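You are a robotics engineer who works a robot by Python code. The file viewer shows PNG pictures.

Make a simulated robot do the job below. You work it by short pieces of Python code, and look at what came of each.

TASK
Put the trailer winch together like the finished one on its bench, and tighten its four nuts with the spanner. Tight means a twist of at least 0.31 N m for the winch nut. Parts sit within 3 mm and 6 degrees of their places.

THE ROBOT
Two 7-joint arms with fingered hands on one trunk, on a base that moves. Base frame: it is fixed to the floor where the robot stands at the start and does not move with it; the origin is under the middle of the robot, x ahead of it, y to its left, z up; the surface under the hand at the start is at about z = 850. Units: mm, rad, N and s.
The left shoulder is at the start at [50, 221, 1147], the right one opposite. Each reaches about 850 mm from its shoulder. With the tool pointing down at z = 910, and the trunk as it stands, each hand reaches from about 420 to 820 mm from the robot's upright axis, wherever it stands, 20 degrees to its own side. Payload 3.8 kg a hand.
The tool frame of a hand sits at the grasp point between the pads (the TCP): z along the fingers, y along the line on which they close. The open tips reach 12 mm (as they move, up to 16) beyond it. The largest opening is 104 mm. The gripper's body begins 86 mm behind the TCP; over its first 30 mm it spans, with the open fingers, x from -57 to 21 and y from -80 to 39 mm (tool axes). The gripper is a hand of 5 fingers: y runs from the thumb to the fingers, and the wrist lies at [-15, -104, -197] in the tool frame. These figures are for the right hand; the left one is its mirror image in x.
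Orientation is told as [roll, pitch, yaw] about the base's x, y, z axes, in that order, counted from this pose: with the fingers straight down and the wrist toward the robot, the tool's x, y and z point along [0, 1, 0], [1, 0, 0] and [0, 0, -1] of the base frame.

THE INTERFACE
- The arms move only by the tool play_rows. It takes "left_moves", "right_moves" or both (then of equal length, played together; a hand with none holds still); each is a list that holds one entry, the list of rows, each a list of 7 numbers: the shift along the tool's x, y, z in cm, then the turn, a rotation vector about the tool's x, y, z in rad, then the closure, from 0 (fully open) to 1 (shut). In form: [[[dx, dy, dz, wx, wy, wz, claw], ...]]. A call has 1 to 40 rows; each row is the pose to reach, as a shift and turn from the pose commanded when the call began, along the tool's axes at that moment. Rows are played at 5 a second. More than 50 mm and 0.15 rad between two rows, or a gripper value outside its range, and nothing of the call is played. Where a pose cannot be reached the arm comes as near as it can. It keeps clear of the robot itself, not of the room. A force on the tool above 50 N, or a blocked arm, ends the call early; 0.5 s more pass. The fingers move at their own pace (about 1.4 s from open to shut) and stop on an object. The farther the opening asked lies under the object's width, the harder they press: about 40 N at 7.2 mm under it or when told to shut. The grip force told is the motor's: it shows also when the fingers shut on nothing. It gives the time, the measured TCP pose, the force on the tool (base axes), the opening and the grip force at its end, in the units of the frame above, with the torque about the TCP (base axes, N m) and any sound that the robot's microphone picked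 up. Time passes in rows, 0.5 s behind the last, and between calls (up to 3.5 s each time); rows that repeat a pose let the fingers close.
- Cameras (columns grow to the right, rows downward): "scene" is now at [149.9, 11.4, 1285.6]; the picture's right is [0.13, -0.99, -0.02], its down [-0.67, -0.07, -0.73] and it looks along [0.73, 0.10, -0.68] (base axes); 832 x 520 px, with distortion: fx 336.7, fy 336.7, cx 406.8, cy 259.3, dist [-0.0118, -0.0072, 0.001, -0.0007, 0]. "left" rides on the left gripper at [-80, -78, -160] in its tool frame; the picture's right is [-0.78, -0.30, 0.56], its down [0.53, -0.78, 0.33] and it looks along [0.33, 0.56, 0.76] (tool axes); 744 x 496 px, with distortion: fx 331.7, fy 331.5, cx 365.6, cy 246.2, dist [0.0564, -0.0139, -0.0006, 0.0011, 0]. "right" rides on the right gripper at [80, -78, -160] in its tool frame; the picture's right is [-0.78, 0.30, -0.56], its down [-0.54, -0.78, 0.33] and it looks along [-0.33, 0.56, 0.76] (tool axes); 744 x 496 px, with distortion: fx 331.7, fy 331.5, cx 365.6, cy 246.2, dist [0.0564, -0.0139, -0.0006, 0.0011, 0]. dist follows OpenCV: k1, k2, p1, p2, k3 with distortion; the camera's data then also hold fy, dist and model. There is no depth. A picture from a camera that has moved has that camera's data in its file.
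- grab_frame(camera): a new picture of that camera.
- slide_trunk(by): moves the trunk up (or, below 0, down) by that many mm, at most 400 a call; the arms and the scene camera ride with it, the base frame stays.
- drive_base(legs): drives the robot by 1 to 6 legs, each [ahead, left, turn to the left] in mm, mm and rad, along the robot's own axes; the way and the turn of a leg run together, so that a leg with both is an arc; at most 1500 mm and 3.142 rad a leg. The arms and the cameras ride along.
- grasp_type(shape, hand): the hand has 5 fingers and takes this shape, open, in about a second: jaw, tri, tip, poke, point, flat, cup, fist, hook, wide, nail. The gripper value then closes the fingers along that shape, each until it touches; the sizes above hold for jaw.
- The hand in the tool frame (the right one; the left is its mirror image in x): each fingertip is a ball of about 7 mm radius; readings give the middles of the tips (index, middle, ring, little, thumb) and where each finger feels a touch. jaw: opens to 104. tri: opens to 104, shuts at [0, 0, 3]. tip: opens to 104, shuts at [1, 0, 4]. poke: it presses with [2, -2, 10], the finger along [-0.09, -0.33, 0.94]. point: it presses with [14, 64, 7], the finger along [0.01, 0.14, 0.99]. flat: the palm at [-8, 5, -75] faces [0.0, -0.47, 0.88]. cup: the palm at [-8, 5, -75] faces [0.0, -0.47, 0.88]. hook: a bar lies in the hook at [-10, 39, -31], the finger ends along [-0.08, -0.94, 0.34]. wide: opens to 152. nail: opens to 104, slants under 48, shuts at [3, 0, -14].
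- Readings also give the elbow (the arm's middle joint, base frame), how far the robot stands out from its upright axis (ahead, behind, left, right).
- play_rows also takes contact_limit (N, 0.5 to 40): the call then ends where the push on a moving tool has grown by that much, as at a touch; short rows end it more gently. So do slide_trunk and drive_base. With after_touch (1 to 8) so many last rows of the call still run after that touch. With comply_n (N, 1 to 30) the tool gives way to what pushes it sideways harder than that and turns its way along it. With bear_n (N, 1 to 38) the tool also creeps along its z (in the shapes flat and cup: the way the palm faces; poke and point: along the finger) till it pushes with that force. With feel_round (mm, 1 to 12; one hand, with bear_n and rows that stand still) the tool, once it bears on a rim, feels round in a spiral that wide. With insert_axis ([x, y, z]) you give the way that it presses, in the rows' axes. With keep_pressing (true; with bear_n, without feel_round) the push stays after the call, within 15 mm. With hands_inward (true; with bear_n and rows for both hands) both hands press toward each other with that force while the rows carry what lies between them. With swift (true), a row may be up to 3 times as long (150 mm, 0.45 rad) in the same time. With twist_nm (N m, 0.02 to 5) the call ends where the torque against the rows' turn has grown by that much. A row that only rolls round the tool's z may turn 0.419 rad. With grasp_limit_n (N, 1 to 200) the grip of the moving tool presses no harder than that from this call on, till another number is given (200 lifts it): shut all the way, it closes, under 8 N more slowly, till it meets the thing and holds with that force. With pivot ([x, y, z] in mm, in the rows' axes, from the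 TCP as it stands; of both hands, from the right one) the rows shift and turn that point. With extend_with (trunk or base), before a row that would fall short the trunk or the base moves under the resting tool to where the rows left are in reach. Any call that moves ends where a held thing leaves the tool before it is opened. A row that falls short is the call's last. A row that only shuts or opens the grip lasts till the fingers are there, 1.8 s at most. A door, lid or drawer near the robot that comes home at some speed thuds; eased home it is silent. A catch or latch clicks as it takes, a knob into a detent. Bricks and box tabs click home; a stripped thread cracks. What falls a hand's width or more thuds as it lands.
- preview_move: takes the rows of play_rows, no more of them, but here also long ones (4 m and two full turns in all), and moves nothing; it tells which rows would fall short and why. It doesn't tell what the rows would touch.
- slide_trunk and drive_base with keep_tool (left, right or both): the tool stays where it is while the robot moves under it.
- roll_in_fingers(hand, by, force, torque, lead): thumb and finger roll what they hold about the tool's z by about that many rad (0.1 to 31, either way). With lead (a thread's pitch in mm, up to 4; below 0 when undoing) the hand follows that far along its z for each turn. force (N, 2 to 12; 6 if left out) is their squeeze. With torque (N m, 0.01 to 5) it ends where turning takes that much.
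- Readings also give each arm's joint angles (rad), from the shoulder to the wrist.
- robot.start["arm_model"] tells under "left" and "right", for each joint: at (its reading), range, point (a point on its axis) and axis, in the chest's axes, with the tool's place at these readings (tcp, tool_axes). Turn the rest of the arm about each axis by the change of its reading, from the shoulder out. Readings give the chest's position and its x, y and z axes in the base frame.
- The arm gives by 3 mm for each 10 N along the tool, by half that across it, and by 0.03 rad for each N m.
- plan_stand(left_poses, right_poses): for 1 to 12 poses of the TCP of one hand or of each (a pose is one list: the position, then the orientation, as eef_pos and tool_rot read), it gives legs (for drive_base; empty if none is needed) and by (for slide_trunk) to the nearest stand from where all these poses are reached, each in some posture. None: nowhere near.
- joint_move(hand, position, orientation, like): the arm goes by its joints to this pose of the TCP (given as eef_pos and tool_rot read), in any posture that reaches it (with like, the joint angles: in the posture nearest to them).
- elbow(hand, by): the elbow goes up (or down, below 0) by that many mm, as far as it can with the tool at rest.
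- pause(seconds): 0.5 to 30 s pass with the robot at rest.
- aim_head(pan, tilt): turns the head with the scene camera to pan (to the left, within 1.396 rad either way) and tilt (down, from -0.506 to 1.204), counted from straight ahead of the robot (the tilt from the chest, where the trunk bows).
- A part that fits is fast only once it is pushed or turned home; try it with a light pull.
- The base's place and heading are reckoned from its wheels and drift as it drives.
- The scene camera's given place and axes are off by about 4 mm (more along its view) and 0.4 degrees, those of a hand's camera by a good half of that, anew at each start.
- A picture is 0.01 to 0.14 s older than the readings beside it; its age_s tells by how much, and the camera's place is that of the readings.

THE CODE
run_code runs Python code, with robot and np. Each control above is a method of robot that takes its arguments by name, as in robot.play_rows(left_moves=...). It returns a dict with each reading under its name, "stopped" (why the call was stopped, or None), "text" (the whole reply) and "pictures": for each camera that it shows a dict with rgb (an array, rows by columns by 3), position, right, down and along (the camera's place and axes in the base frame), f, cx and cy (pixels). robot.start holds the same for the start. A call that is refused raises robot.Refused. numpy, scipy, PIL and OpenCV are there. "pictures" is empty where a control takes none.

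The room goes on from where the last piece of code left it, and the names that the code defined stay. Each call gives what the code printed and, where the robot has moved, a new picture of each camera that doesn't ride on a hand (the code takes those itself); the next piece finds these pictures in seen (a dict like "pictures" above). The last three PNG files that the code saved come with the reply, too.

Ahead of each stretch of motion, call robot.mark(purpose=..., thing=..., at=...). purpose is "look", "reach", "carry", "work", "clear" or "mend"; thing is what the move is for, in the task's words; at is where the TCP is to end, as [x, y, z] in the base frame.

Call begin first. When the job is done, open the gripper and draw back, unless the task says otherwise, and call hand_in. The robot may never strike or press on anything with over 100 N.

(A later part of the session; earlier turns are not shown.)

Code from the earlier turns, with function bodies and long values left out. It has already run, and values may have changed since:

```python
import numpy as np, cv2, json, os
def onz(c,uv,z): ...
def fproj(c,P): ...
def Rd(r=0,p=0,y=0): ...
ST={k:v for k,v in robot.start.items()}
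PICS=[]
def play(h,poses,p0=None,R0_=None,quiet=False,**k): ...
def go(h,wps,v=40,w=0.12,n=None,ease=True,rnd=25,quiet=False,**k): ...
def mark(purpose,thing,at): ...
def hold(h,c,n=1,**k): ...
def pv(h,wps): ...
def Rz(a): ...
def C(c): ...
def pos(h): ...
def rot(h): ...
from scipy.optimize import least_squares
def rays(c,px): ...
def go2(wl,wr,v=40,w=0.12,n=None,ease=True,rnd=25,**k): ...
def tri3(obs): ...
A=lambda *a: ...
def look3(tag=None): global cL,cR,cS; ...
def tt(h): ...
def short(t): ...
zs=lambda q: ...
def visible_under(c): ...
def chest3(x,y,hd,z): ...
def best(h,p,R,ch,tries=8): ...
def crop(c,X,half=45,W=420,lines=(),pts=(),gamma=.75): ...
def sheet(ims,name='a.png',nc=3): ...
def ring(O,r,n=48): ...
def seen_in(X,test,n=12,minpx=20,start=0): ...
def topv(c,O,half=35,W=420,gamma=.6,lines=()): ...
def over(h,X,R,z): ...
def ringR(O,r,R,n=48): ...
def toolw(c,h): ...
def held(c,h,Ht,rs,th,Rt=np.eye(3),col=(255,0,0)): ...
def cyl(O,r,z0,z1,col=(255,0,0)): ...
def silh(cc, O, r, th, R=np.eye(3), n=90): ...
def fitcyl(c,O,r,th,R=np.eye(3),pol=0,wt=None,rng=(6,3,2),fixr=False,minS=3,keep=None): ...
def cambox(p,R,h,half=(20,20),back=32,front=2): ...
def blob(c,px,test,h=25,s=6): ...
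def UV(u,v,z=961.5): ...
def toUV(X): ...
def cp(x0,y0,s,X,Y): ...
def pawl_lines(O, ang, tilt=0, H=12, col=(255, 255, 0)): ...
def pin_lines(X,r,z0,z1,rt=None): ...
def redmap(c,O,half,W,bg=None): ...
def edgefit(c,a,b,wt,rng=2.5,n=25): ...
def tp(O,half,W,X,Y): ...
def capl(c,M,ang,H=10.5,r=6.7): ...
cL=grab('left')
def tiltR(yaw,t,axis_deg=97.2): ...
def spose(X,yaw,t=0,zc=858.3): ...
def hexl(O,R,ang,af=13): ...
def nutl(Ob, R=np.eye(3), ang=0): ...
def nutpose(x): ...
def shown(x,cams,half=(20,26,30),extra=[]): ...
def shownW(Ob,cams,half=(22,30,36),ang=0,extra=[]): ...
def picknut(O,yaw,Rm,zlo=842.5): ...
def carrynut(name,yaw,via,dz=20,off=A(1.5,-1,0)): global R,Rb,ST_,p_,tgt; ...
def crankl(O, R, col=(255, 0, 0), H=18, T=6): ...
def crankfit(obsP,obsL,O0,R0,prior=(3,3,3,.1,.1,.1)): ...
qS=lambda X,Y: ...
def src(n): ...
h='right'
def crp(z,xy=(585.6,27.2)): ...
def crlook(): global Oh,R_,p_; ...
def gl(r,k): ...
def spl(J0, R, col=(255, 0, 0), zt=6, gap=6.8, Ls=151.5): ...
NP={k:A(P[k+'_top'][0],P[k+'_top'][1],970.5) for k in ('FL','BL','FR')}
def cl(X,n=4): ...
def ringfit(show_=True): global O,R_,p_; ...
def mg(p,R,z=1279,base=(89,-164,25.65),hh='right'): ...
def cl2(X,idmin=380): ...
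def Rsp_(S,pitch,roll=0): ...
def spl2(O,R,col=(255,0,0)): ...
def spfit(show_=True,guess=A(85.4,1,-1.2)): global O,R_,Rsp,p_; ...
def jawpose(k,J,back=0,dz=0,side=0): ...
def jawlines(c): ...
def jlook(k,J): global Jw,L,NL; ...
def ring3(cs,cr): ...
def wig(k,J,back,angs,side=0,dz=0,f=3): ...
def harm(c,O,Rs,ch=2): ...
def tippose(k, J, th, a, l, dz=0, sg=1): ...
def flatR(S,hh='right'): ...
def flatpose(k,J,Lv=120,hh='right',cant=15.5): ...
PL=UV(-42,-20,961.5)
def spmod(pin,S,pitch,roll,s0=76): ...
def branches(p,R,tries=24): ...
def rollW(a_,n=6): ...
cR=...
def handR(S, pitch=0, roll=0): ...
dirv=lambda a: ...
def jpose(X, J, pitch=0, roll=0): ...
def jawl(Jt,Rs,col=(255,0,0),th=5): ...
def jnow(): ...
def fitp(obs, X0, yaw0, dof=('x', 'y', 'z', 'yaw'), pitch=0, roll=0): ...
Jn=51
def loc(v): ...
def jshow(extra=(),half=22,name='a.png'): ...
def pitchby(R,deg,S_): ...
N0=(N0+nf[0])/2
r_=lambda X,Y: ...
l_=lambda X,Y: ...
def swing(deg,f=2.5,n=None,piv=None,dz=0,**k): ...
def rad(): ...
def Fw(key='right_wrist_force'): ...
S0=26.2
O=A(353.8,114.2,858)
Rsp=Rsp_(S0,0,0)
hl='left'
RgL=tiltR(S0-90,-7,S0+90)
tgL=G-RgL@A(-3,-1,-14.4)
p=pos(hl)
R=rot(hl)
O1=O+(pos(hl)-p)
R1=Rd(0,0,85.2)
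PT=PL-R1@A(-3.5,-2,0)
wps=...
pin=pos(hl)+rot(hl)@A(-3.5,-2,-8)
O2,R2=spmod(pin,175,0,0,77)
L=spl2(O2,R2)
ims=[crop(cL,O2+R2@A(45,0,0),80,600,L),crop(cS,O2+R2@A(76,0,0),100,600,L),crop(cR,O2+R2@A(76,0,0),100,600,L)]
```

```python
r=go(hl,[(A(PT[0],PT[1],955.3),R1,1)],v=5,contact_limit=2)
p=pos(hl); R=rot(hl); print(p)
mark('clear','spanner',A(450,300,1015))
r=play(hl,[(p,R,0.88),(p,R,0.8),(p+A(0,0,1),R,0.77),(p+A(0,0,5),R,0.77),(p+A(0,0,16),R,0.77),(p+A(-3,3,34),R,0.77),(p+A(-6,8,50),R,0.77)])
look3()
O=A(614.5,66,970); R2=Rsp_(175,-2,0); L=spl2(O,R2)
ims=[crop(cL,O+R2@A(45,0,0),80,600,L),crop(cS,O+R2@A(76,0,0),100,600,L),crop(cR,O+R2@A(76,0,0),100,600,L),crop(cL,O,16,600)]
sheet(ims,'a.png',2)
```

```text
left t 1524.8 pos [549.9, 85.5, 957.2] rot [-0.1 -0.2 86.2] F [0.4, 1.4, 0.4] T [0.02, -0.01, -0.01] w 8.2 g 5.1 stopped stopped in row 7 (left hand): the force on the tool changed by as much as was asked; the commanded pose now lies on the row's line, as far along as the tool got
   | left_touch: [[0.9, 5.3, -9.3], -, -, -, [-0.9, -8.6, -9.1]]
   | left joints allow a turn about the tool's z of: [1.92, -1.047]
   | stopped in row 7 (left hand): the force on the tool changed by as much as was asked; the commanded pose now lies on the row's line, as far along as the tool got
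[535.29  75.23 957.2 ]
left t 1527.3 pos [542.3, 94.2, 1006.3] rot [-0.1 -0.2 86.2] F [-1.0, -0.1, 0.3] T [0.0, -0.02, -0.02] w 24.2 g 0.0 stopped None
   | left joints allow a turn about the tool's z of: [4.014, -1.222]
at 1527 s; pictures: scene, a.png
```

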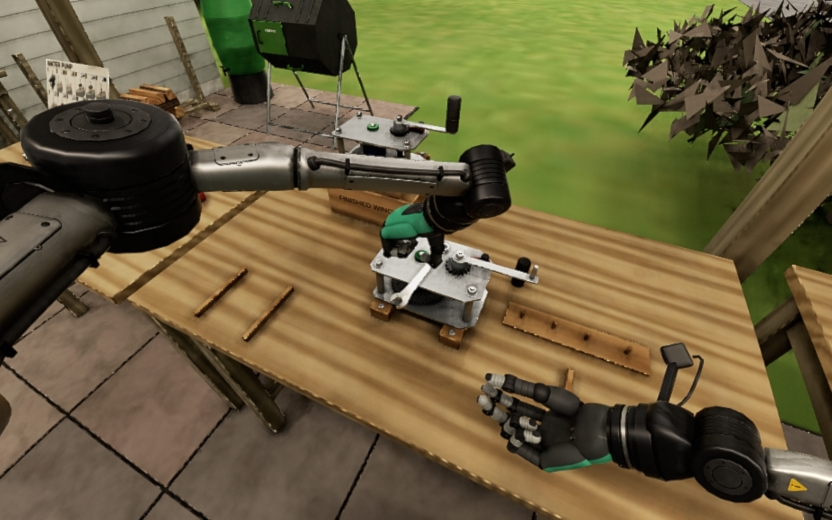

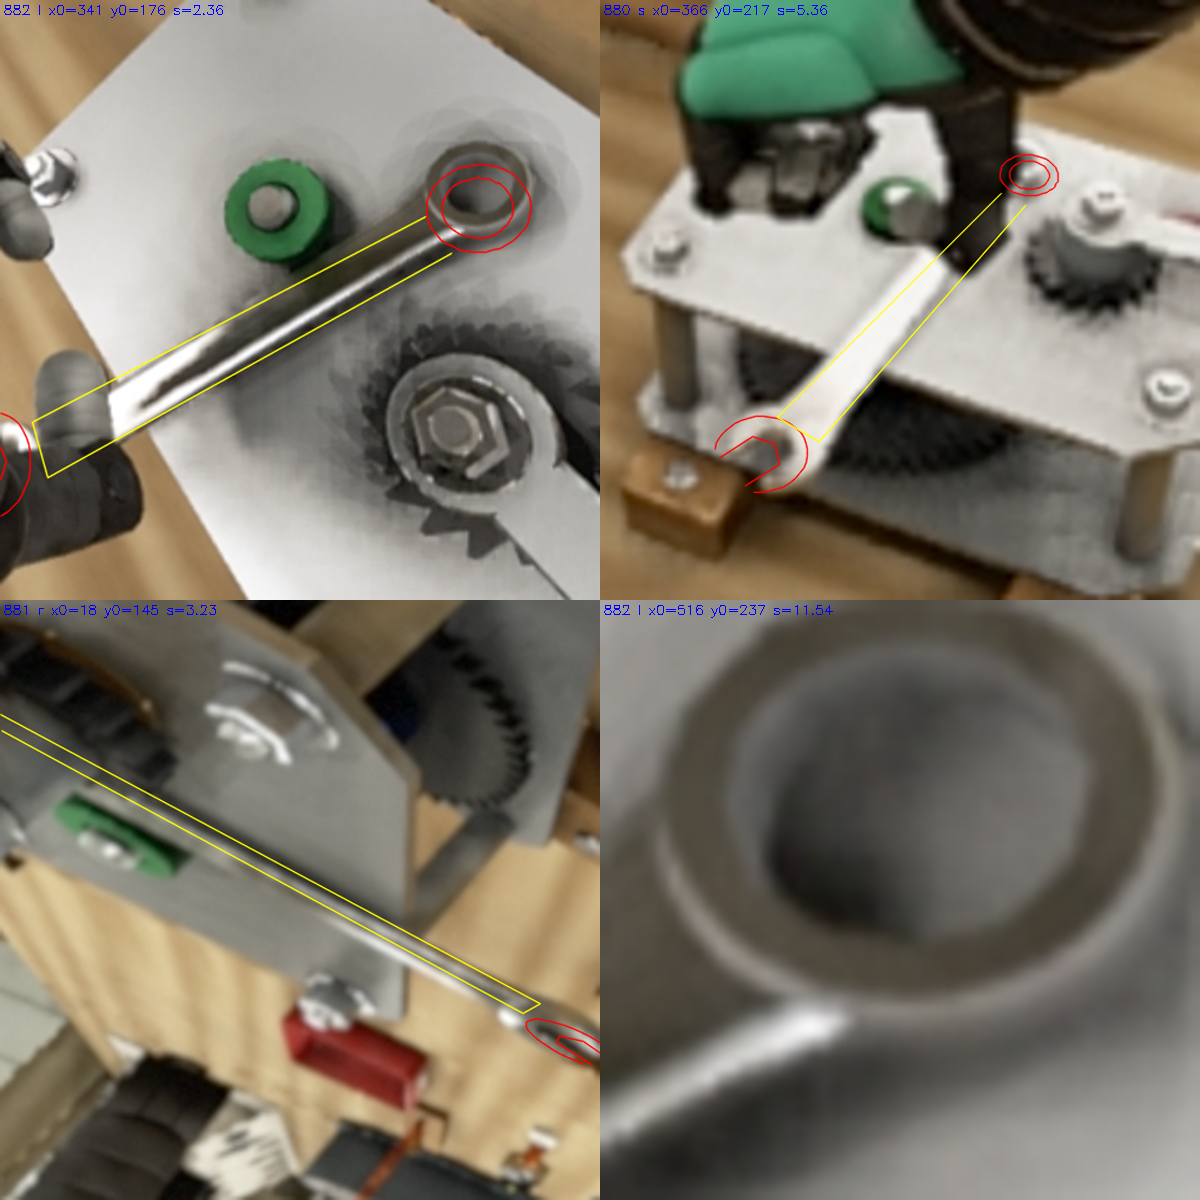

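```python
cL_ring=cL
print([onz(C(cL),cp(516,237,11.54,910-600,790-600),z) for z in (969.5,971,972.5)])
O=A(616,69.5,970); R2=Rsp_(175.3,-2,0)
W0=175.3-180
RF=flatR(W0); G=O+R2@A(127,0,-4); PG=G-RF@A(0,0,3.5); print(G,PG)
wl=[(A(490,150,1030),Rd(0,0,40),0.7),(A(455,240,1025),Rd(0,0,-20),0.7),(A(450,300,1015),Rd(0,0,-56),0.7)]
print(short(pv(hl,[(a,b) for a,b,c in wl])))
r=go(hl,wl,v=32,w=0.125,rnd=20)
mark('reach','spanner',PG)
r=go(h,[(PG-RF@A(0,0,110)+A(-25,0,10),RF,0.7),(PG-RF@A(0,0,32),RF,0.74)],v=32,rnd=20)
look3(); L=spl2(O,R2); print(pos(h),ST['right_fingertips'],np.round(ST['right_joint angles'],2),np.round(ST['left_joint angles'],2))
ims=[crop(cL,O+R2@A(76,0,0),100,600,L),crop(cS,O+R2@A(76,0,0),100,600,L),crop(cR,O+R2@A(90,0,0),80,600,L)]
sheet(ims,'a.png',3)
```

```text
[array([618.08,  70.96, 969.5 ]), array([617.95,  70.41, 971.  ]), array([617.81,  69.87, 972.5 ])]
[489.64  79.89 961.57] [489.36  76.4  961.57]
every row is in reach
left t 1532.0 pos [462.0, 308.3, 1014.7] rot [ -0.2  -0.3 -55.5] F [-0.3, -0.3, 0.0] T [-0.03, 0.02, -0.02] w 30.1 g 0.2 stopped None
   | left joints allow a turn about the tool's z of: [1.745, -4.014]
right t 1534.1 pos [500.7, 53.0, 960.1] rot [ 50.5  89.8 -43.3] F [0.0, 1.0, -0.6] T [0.0, 0.01, 0.01] w 27.4 g 0.1 stopped None
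   | right joints allow a turn about the tool's z of: [4.712, -0.349]
[485.64  43.44 960.1 ] [[9.2, 21.6, 3.7], [-8.9, 21.4, 4.1], [-24.3, -6.7, -55.8], [-37.5, -7.6, -61.8], [0.2, -21.6, 2.9]] [ 0.53  0.78 -1.01  2.   -2.27  0.66 -0.07] [ 1.59  0.96 -1.73  1.28  2.24 -1.17 -1.3 ]
at 1534 s; pictures: scene, a.png
```

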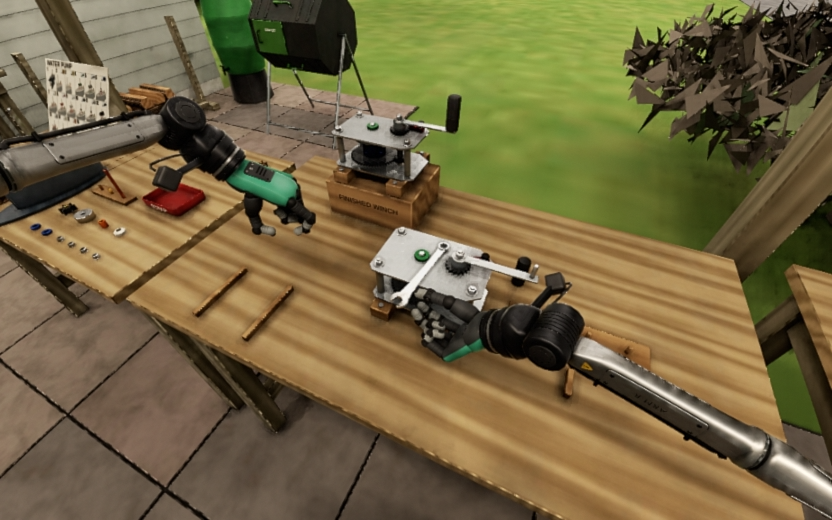

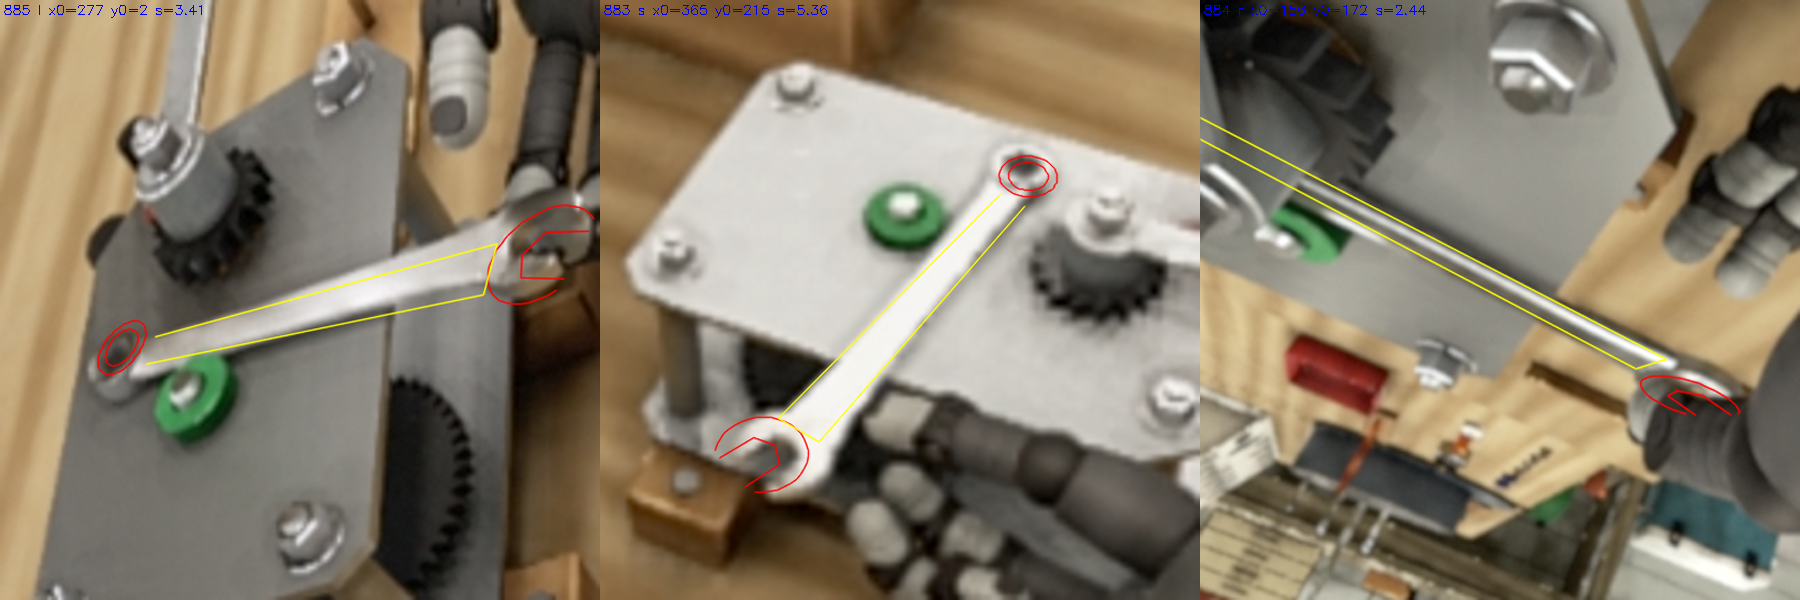

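```python
O=A(617,70.5,970); R2=Rsp_(177.4,-1.3,0); L=spl2(O,R2)
ims=[crop(cL,O+R2@A(127,0,0),45,600,L),crop(cS,O+R2@A(127,0,0),45,600,L),crop(cR,O+R2@A(127,0,0),45,600,L)]
W0=177.4-180; RF=flatR(W0); G=O+R2@A(127,0,-4); PG=G-RF@A(0,0,3.3)+A(0,0,-1); print(G,PG)
r=go(h,[(PG,RF,0.8)],v=12,contact_limit=3)
print(pos(h),ST['right_fingertips'])
look3()
ims+=[crop(cL,O+R2@A(127,0,0),45,600,L),crop(cS,O+R2@A(127,0,0),45,600,L),crop(cR,O+R2@A(127,0,0),45,600,L)]
sheet(ims,'a.png',3)
```

```text
[490.25  76.26 963.12] [490.1   72.96 962.12]
right t 1535.7 pos [505.3, 83.6, 962.2] rot [ 64.   90.  -27.9] F [0.1, -0.1, -0.9] T [0.03, -0.01, -0.04] w 22.3 g 0.0 stopped None
   | right joints allow a turn about the tool's z of: [4.712, -0.524]
[490.67  73.97 962.2 ] [[9.4, 16.9, 4.0], [-9.5, 17.7, 4.0], [-25.2, -6.5, -56.5], [-37.5, -7.6, -61.8], [-0.8, -17.1, 3.0]]
at 1536 s; pictures: scene, a.png
```

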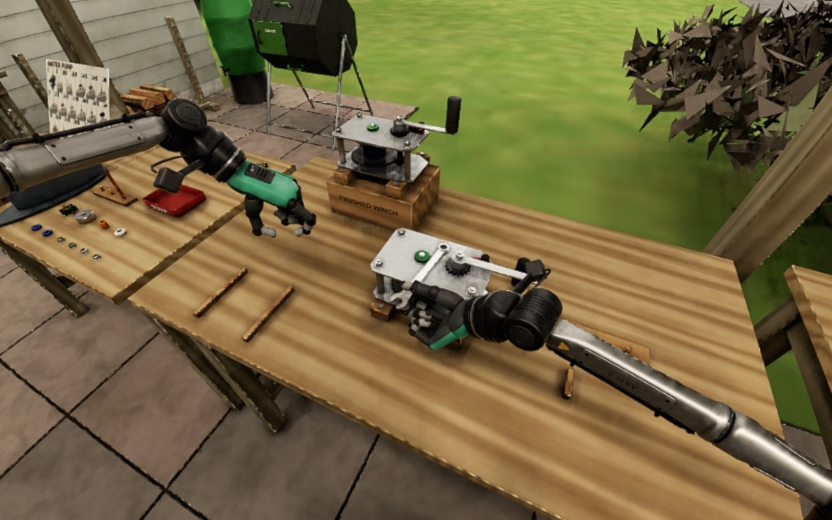

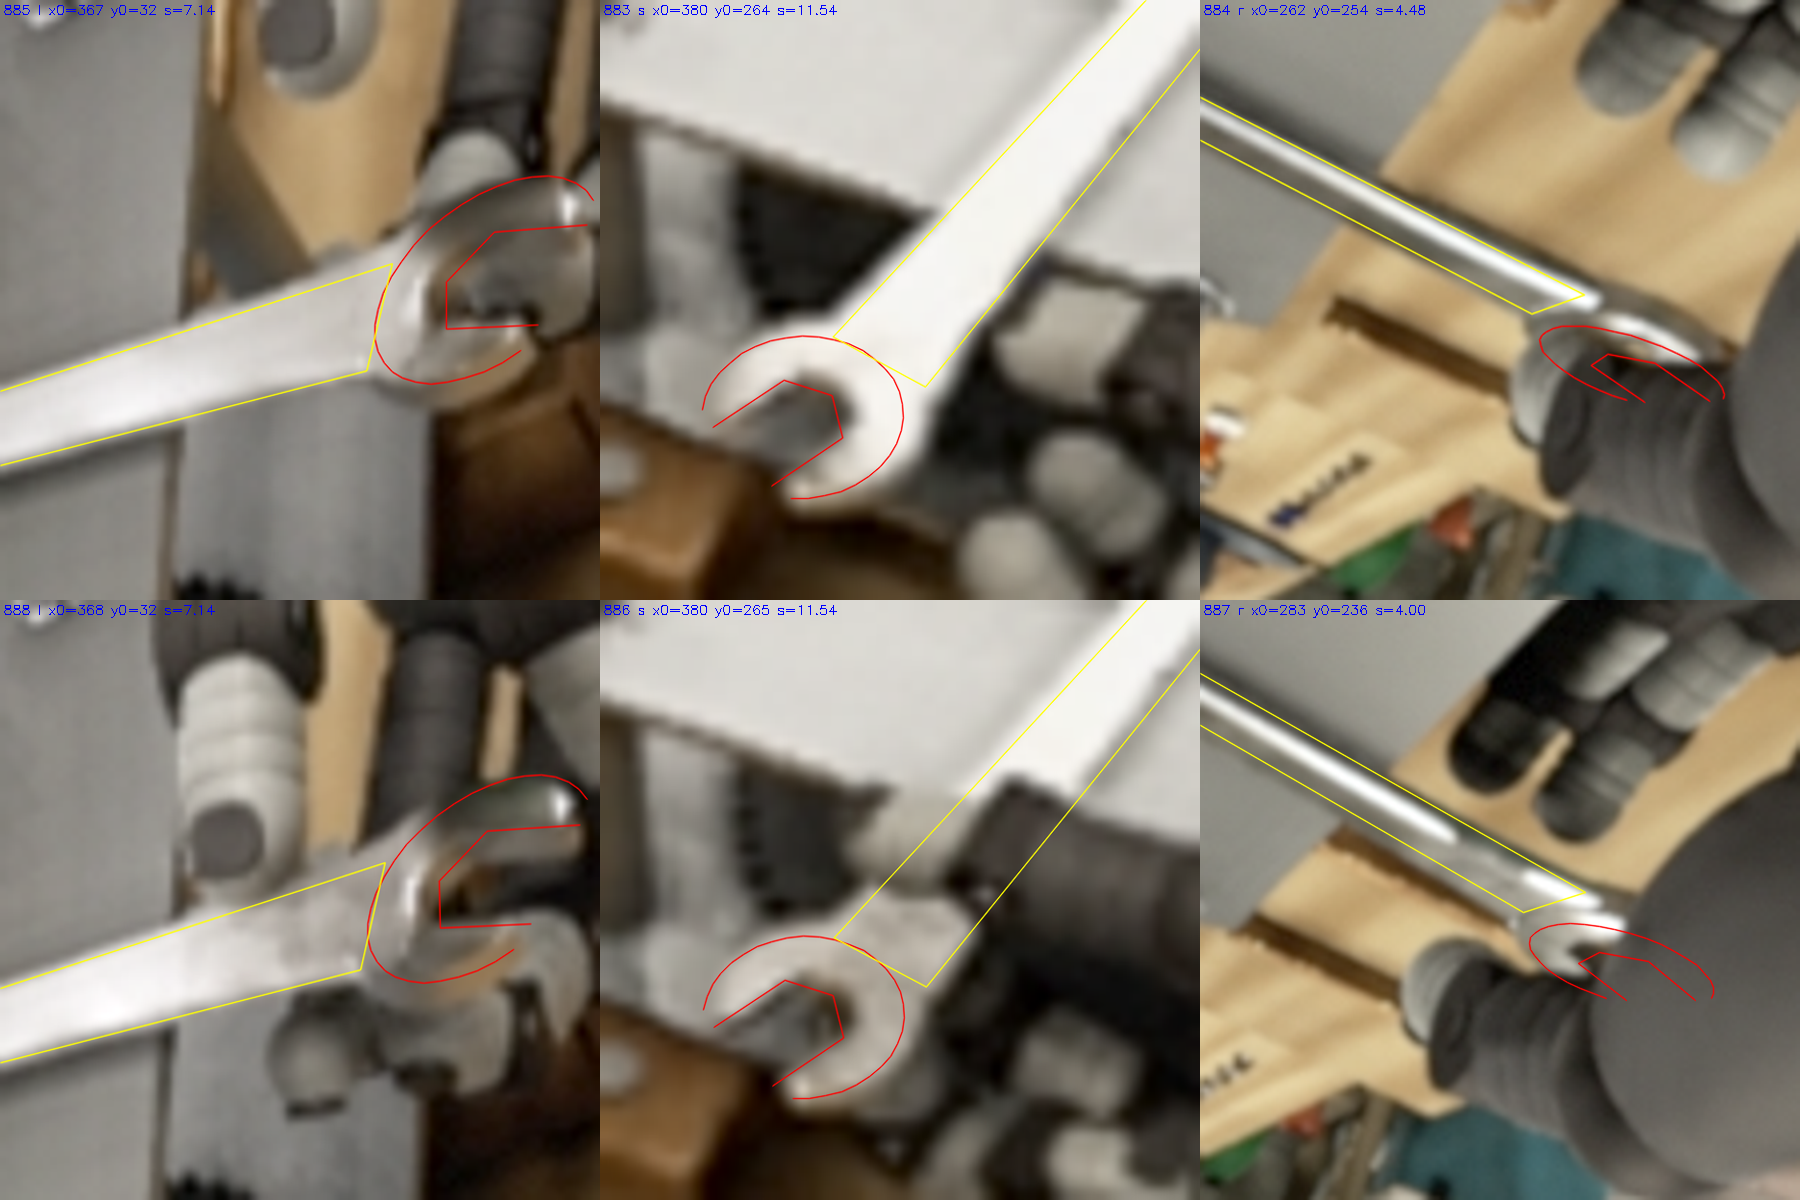

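```python
r=hold(h,1,4,grasp_limit_n=7)
r=hold(h,1,2,grasp_limit_n=11)
f=ST['right_fingertips']; print(tt(h),f[0],f[1],f[4])
p=pos(h); R=rot(h)
mark('carry','spanner',NP['FL']-127*dirv(25))
r=go(h,[(p+A(-18,1,14),handR(W0,7),1)],v=8,w=0.04)
f=ST['right_fingertips']; print(tt(h),f[0],f[1],f[4])
look3()
pin=pos(h)+rot(h)@A(0,-2,3); O3,R3=spmod(pin,W0+180,0,0,127); L=spl2(O3,R3)
ims=[crop(cR,O3,25,600,L),crop(cL,O3,25,600,L),crop(cS,O3+R3@A(76,0,0),90,600,L)]
sheet(ims,'a.png',3)
```

```text
right t 1537.8 pos [505.7, 83.5, 961.7] rot [82.4 90.  -9.4] F [-0.2, -0.7, -0.8] T [0.0, 0.0, -0.04] w 1.9 g 7.0 stopped None
   | left_mean force: [0.01, -0.07, 0.16]
   | right_mean force: [-0.02, 0.07, 0.03]
   | right_touch: [[8.2, 1.8, 4.0], [-8.8, 1.9, 2.6], -, -, [0.3, -3.7, 2.9]]
   | right joints allow a turn about the tool's z of: [4.712, -0.524]
right t 1538.5 pos [505.7, 83.6, 961.7] rot [85.2 89.8 -6.6] F [-0.7, -0.3, 0.2] T [0.03, -0.03, 0.0] w 1.4 g 10.8 stopped None
   | left_mean force: [-0.23, -0.22, -0.09]
   | right_mean force: [0.24, 0.26, 0.18]
   | right_touch: [[8.1, 0.7, 2.5], [-8.1, 1.5, 3.0], -, -, [-0.3, -3.8, 2.8]]
   | right joints allow a turn about the tool's z of: [4.712, -0.524]
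[8.1, 0.7, 2.5] [-8.1, 1.5, 3.0] [-0.3, -3.8, 2.8] [8.7, 5.8, 4.5] [-8.5, 6.8, 4.3] [-0.2, -9.3, 1.7]
right t 1539.8 pos [487.4, 84.3, 976.4] rot [91.  83.6 -0.9] F [0.1, -0.3, -0.9] T [0.03, 0.05, 0.01] w 1.3 g 10.9 stopped None
   | right_touch: [[9.5, 0.4, 4.0], [-7.9, 0.4, 3.4], -, -, [-0.7, -2.0, 2.7]]
   | right joints allow a turn about the tool's z of: [4.712, -0.349]
[9.5, 0.4, 4.0] [-7.9, 0.4, 3.4] [-0.7, -2.0, 2.7] [7.7, 6.2, 3.9] [-7.5, 6.0, 3.4] [-0.2, -9.3, 1.7]
at 1540 s; pictures: scene, a.png
```

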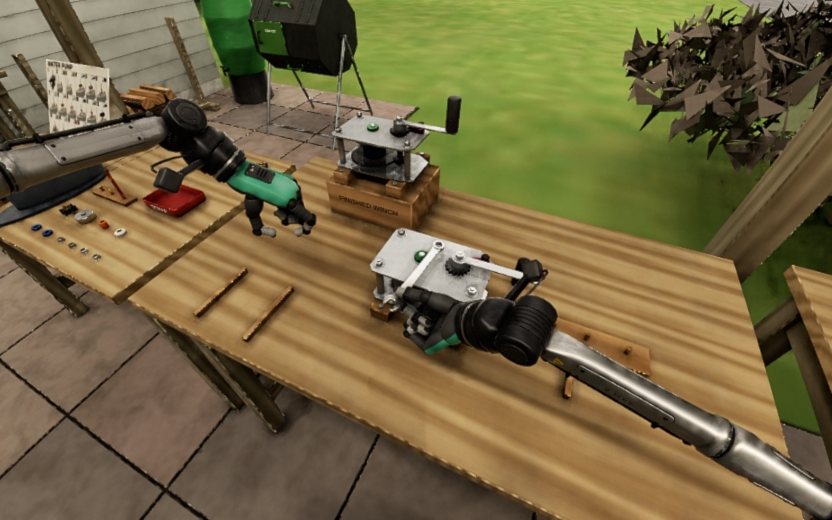

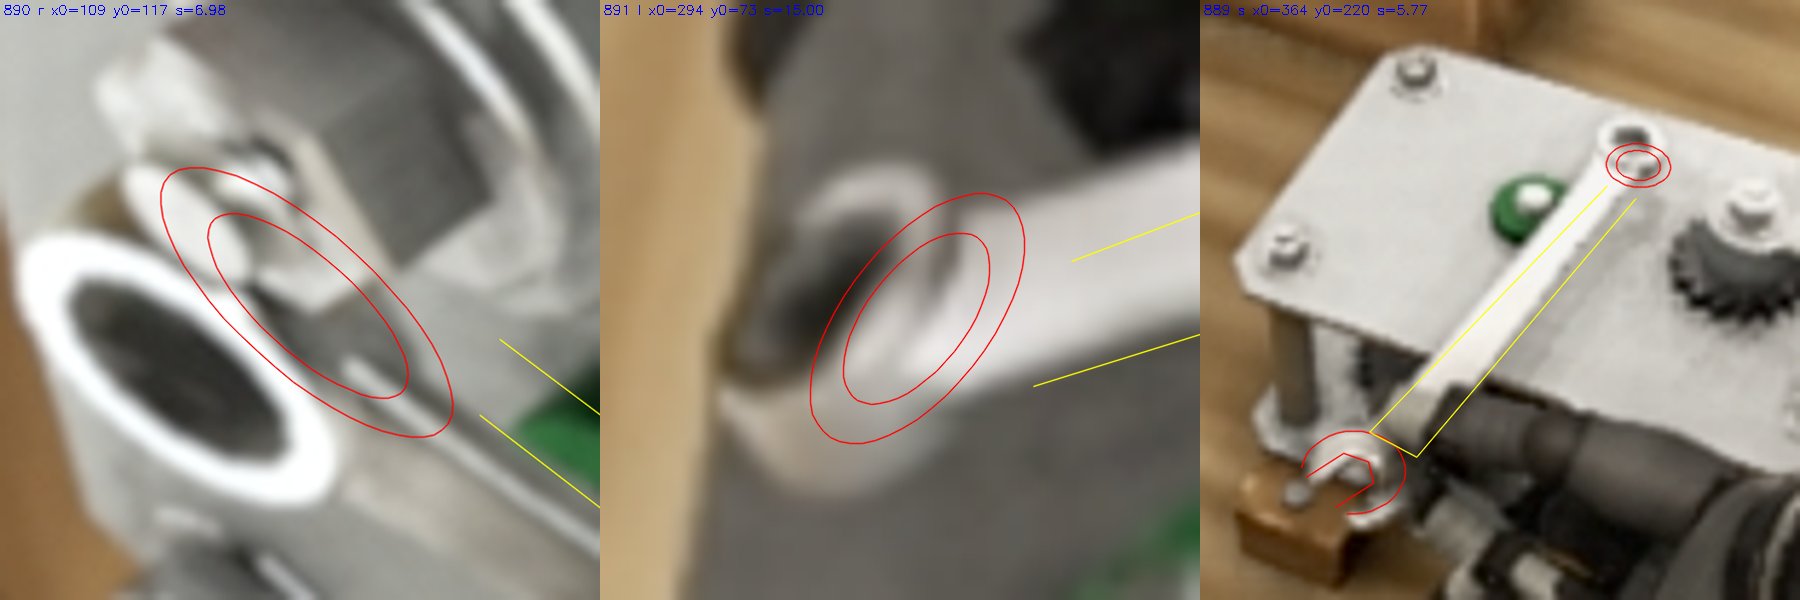

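```python
def onplane(c,px,X,n):
    o,D=rays(c,np.array(px,float)); t=((X-o)@n)/(D@n); return o+D*t[:,None]
def ringfit(sets,X0,W,pitch=0,roll=0,free=True,cen=()):
    # sets: (cam,pts,radius); cen: (cam,px) centre observations
    def f(v):
        X=X0+v[:3]; R=Rsp_(W,pitch+(v[3] if free else 0),roll+(v[4] if free else 0)); out=[]
        for c,pts,rr in sets:
            P_=fproj(c,ringR(X,rr,R)); 
            a=np.linspace(0,2*np.pi,361); P_=fproj(c,X+rr*(np.cos(a)[:,None]*R[:,0]+np.sin(a)[:,None]*R[:,1]))
            cc=P_.mean(0)
            for q in pts:
                q=np.array(q); i=np.argmin(((P_[:-1]-q)**2).sum(1)); t=P_[i+1]-P_[i-1 if i else -2]; nn=A(t[1],-t[0])/np.hypot(*t)
                if nn@(P_[i]-cc)<0: nn=-nn
                out.append(nn@(q-P_[i]))
        for c,q in cen: out+=list(2*(fproj(c,X)[0]-np.array(q)))
        out+=[.02*v[3],.02*v[4]]
        return np.array(out)
    s=least_squares(f,np.zeros(5),diff_step=None,x_scale=1)
    return X0+s.x[:3],round(pitch+s.x[3],1),round(roll+s.x[4],1),round(float(np.sqrt((s.fun**2).mean())),2)
def rp(x0,y0,s,pts,dx=0,dy=0): return [cp(x0,y0,s,X-dx,Y-dy) for X,Y in pts]
outer=rp(109,117,6.98,[(20,262),(45,234),(90,232),(170,262),(250,325),(310,395),(337,455),(325,495),(285,505),(200,475),(120,415),(55,345),(25,300)])
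inner=rp(109,117,6.98,[(67,295),(90,277),(150,292),(220,342),(270,400),(290,450),(265,466),(200,445),(130,395),(80,335)])
cen=[(C(cL),cp(294,73,15,838-600,275)),(C(cS),cp(364,220,5.77,1631-1200,138))]
Xc=tri3([(C(cR),cp(109,117,6.98,178,370))]+cen); print(Xc)
rf=ringfit([(C(cR),outer,10.4),(C(cR),inner,7.4)],Xc[0],W0,3,0,cen=cen); print(rf)
print(rot(h).T@(rf[0]-pos(h)))
def ringl(X,R,th=8.5): return [(ringR(X,10.3,R),(255,0,0)),(ringR(X,7.5,R),(255,0,0)),(ringR(X-th*R[:,2],10.3,R),(0,255,0))]
L=ringl(rf[0],Rsp_(W0,rf[1],rf[2]))
sheet([crop(cR,rf[0],22,600,L),crop(cL,rf[0],22,600,L),crop(cS,rf[0],22,600,L)],'a.png',3)
```

```text
(array([601.09,  75.07, 990.18]), [1.2, 1.6, 1.3])
(array([601.7 ,  74.56, 990.35]), np.float64(2.1), np.float64(3.2), 0.88)
[129.53   0.52   5.89]
at 1540 s; pictures: a.png
```

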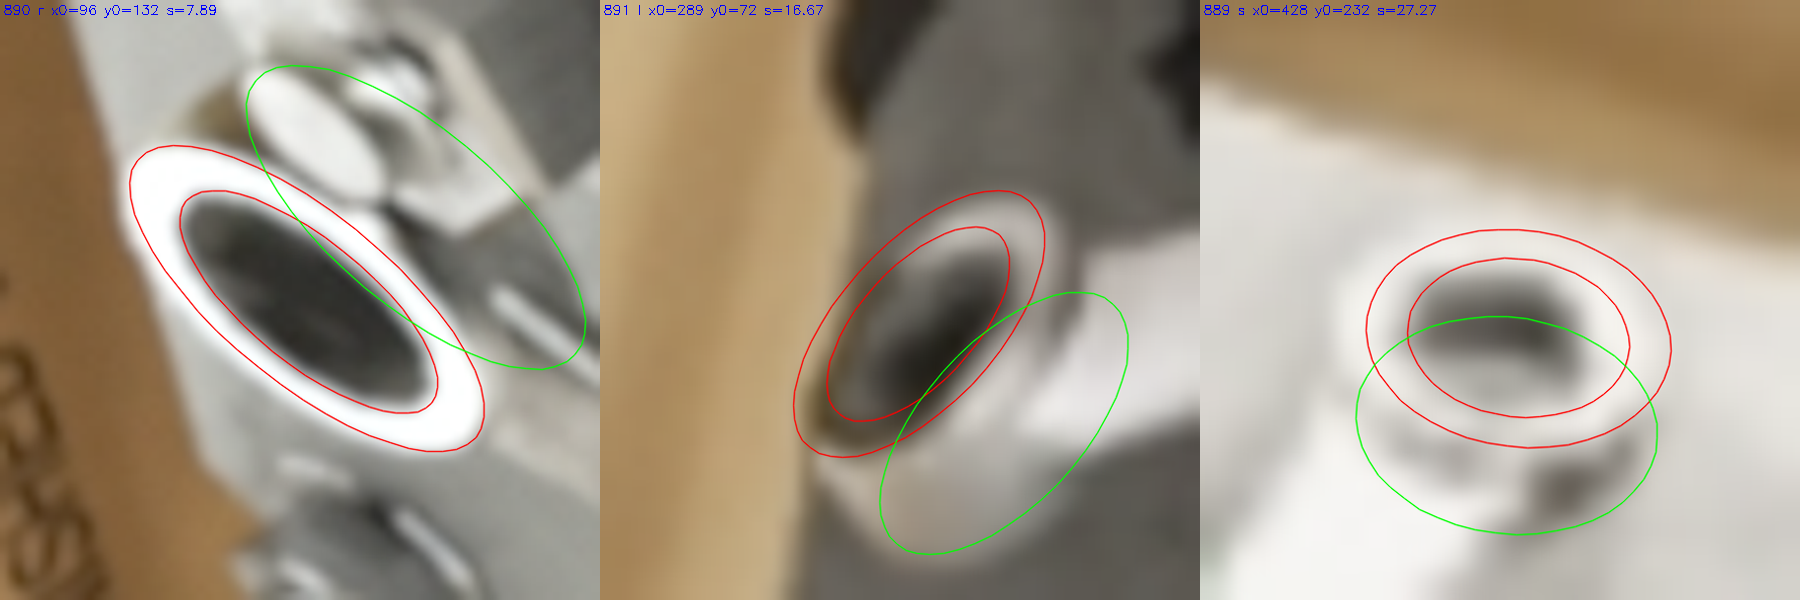

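```python
from scipy.ndimage import map_coordinates
RT3=rot(h).T@(rf[0]-pos(h)); RS3=rot(h).T@Rsp_(W0+1,2.6,3)
def polar(c,X,Wdir,rr=np.arange(4,13,.05),n=360):
    a=np.radians(np.arange(n)*360/n+Wdir)
    P_=X+np.stack([np.outer(rr,np.cos(a)),np.outer(rr,np.sin(a)),np.zeros((len(rr),n))],-1)
    q=fproj(C(c),P_.reshape(-1,3)); im=c['rgb'].astype(float)
    return np.stack([map_coordinates(im[...,k],[q[:,1],q[:,0]],order=3).reshape(len(rr),n) for k in range(3)],-1)
def flat(c,X,Wdir,hw=13,n=520):
    u=np.linspace(-hw,hw,n); U,V=np.meshgrid(u,-u)
    P_=X+U[...,None]*dirv(Wdir)+V[...,None]*dirv(Wdir+90)
    q=fproj(C(c),P_.reshape(-1,3)); im=c['rgb'].astype(float)
    o=np.stack([map_coordinates(im[...,k],[q[:,1],q[:,0]],order=3).reshape(n,n) for k in range(3)],-1)
    lo,hi=np.percentile(o,[1,99]); return np.clip((o-lo)/(hi-lo)*255,0,255).astype(np.uint8)
def getid(i):
    for c in (PICS if isinstance(PICS,list) else PICS.values()):
        if c.get('id')==i: return c
ims=[flat(cL_ring,A(617.95,70.4,971),-2.6),flat(getid(754),A(455.8,-163.2,858),268),flat(getid(757),A(456.8,-163.2,858),268),flat(getid(873),A(353.8,114.2,858),206),flat(getid(772),A(462.5,82.5,968.5),174),flat(cR,rf[0],W0)]
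sheet(ims,'a.png',3)
```

```text
at 1540 s; pictures: a.png
```

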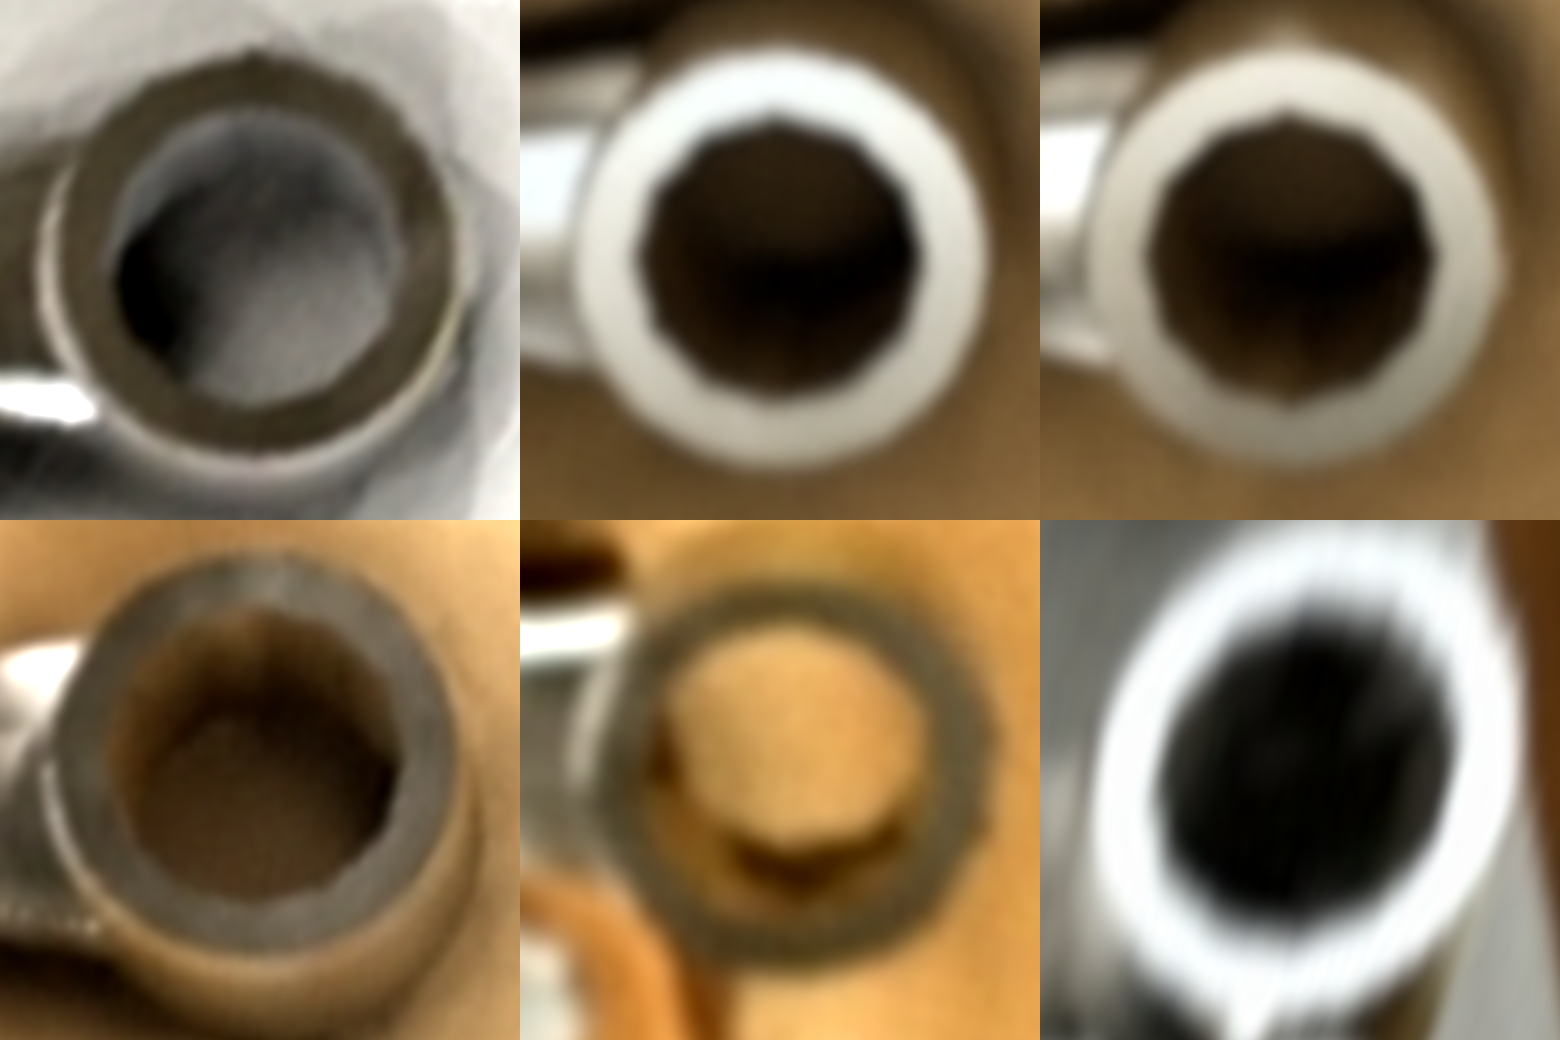

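```python
def rpose(X,W,pitch=0,roll=0):
    R=Rsp_(W,pitch,roll)@RS3.T; return X-R@RT3,R
def rnow(): return pos(h)+rot(h)@RT3,rot(h)@RS3
def rshow(half=20,name='a.png'):
    look3(); Xm=N0+A(0,0,3)
    L=ringl(*rnow(),9.7)+nutl(N0-A(0,0,9),ang=Jn+30)[0:2]
    sheet([crop(cR,Xm,half,600),crop(cL,Xm,half,600),crop(cS,Xm,half,600),crop(cR,Xm,half,600,L),crop(cL,Xm,half,600,L),crop(cS,Xm,half,600,L)],name,3)
    f=ST['right_fingertips']; print(tt(h),f[0],f[1],f[4]); print('model ring',np.round(Rz(np.radians(-rad()[1]))@(rnow()[0]-N0),2),'F',Fw(),'rad',rad())
Wn=21.4; Jn=51.4
p1,R1=rpose(N0+A(0,0,17),Wn)
pm,Rm=rpose(A(535,100,992),8)
wps=[(pm,Rm,1),(p1+A(0,-3,3),R1,1),(p1,R1,1)]
print(p1,short(pv(h,[(a,b) for a,b,c in wps])))
mark('carry','spanner',p1-A(0,0,14))
r=go(h,wps,v=14,w=0.07,rnd=12)
rshow(); print(np.round(ST['right_joint angles'],2))
```

```text
[403.06 105.45 980.26] every row is in reach
right t 1542.3 pos [418.5, 114.8, 980.8] rot [ 49.6  85.1 -19.1] F [0.3, -1.0, -1.0] T [-0.02, 0.03, -0.01] w 1.1 g 11.1 stopped None
   | right_touch: [[8.8, 2.8, -1.6], [-7.7, 0.5, 2.9], -, -, [-1.1, -3.0, 1.1]]
   | right joints allow a turn about the tool's z of: [6.283, -3.665]
[8.8, 2.8, -1.6] [-7.7, 0.5, 2.9] [-1.1, -3.0, 1.1] [7.7, 6.2, 3.9] [-7.5, 6.0, 3.4] [-0.3, -7.5, 2.3]
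model ring [ 1.54  0.8  17.15] F [-0.1 -1.  -1. ] rad (127.9, 21.2, -11.4)
[ 0.75  0.6  -1.16  1.89 -1.93  0.83 -0.52]
at 1542 s; pictures: scene, a.png
```

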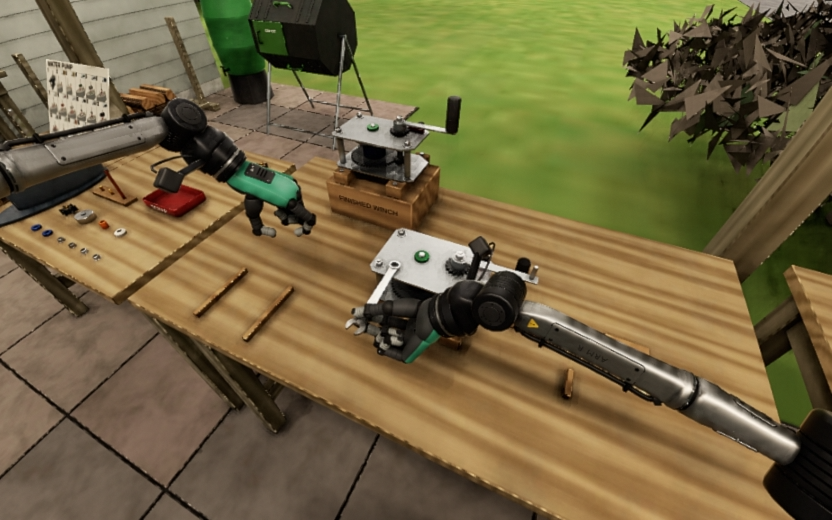

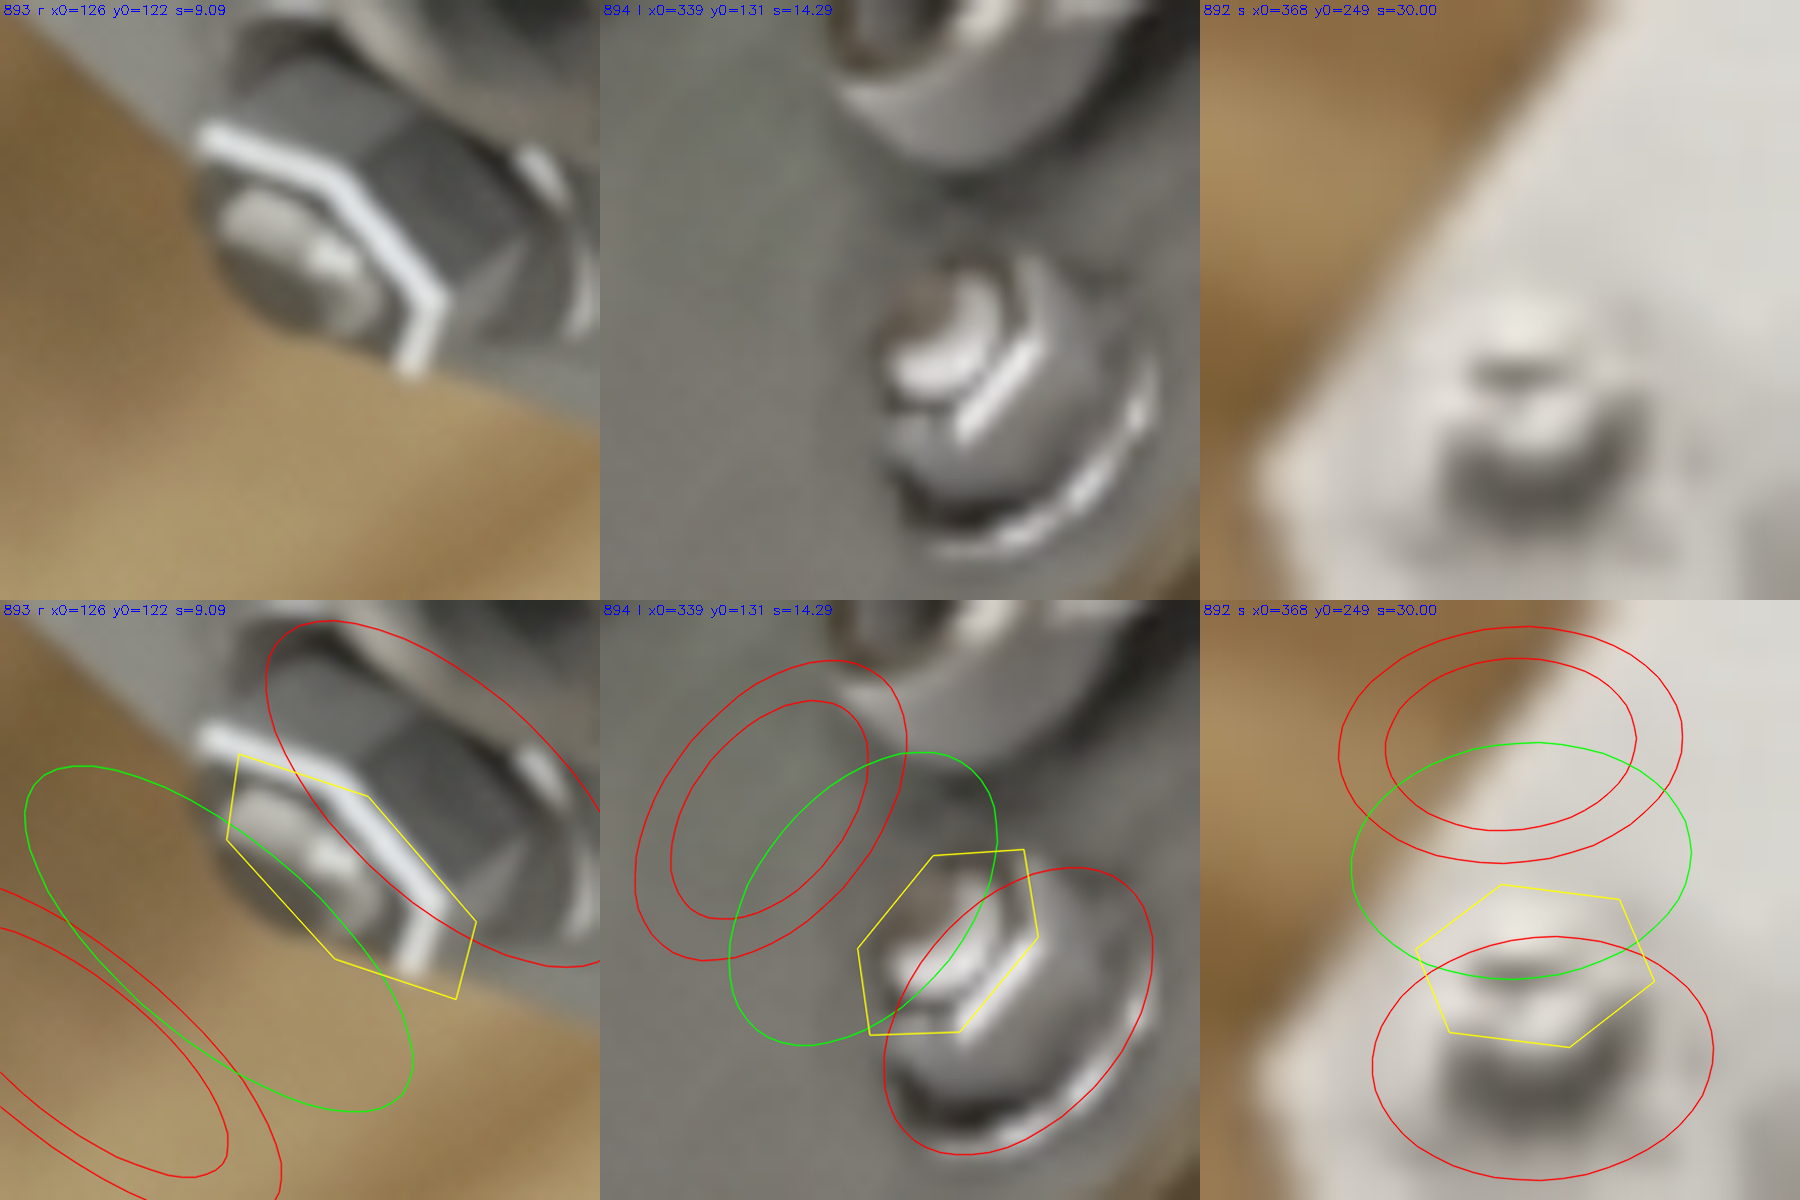

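```python
pin=pos(h)+rot(h)@A(0,-2,3)
sheet([crop(cR,pin,40,600),crop(cL,pin,40,600),crop(cS,pin,40,600),crop(cR,N0+A(0,-20,0),45,600),crop(cL,N0+A(0,-20,0),45,600),crop(cS,(N0+pin)/2,90,600)],'a.png',3)
print(ST['right_fingertips'],ST['right_touch'])
```

```text
[[7.7, 6.2, 3.9], [-7.5, 6.0, 3.4], [-25.1, -4.8, -65.0], [-38.0, -5.4, -71.0], [-0.3, -7.5, 2.3]] [[8.8, 2.8, -1.6], [-7.7, 0.5, 2.9], None, None, [-1.1, -3.0, 1.1]]
at 1542 s; pictures: a.png
```

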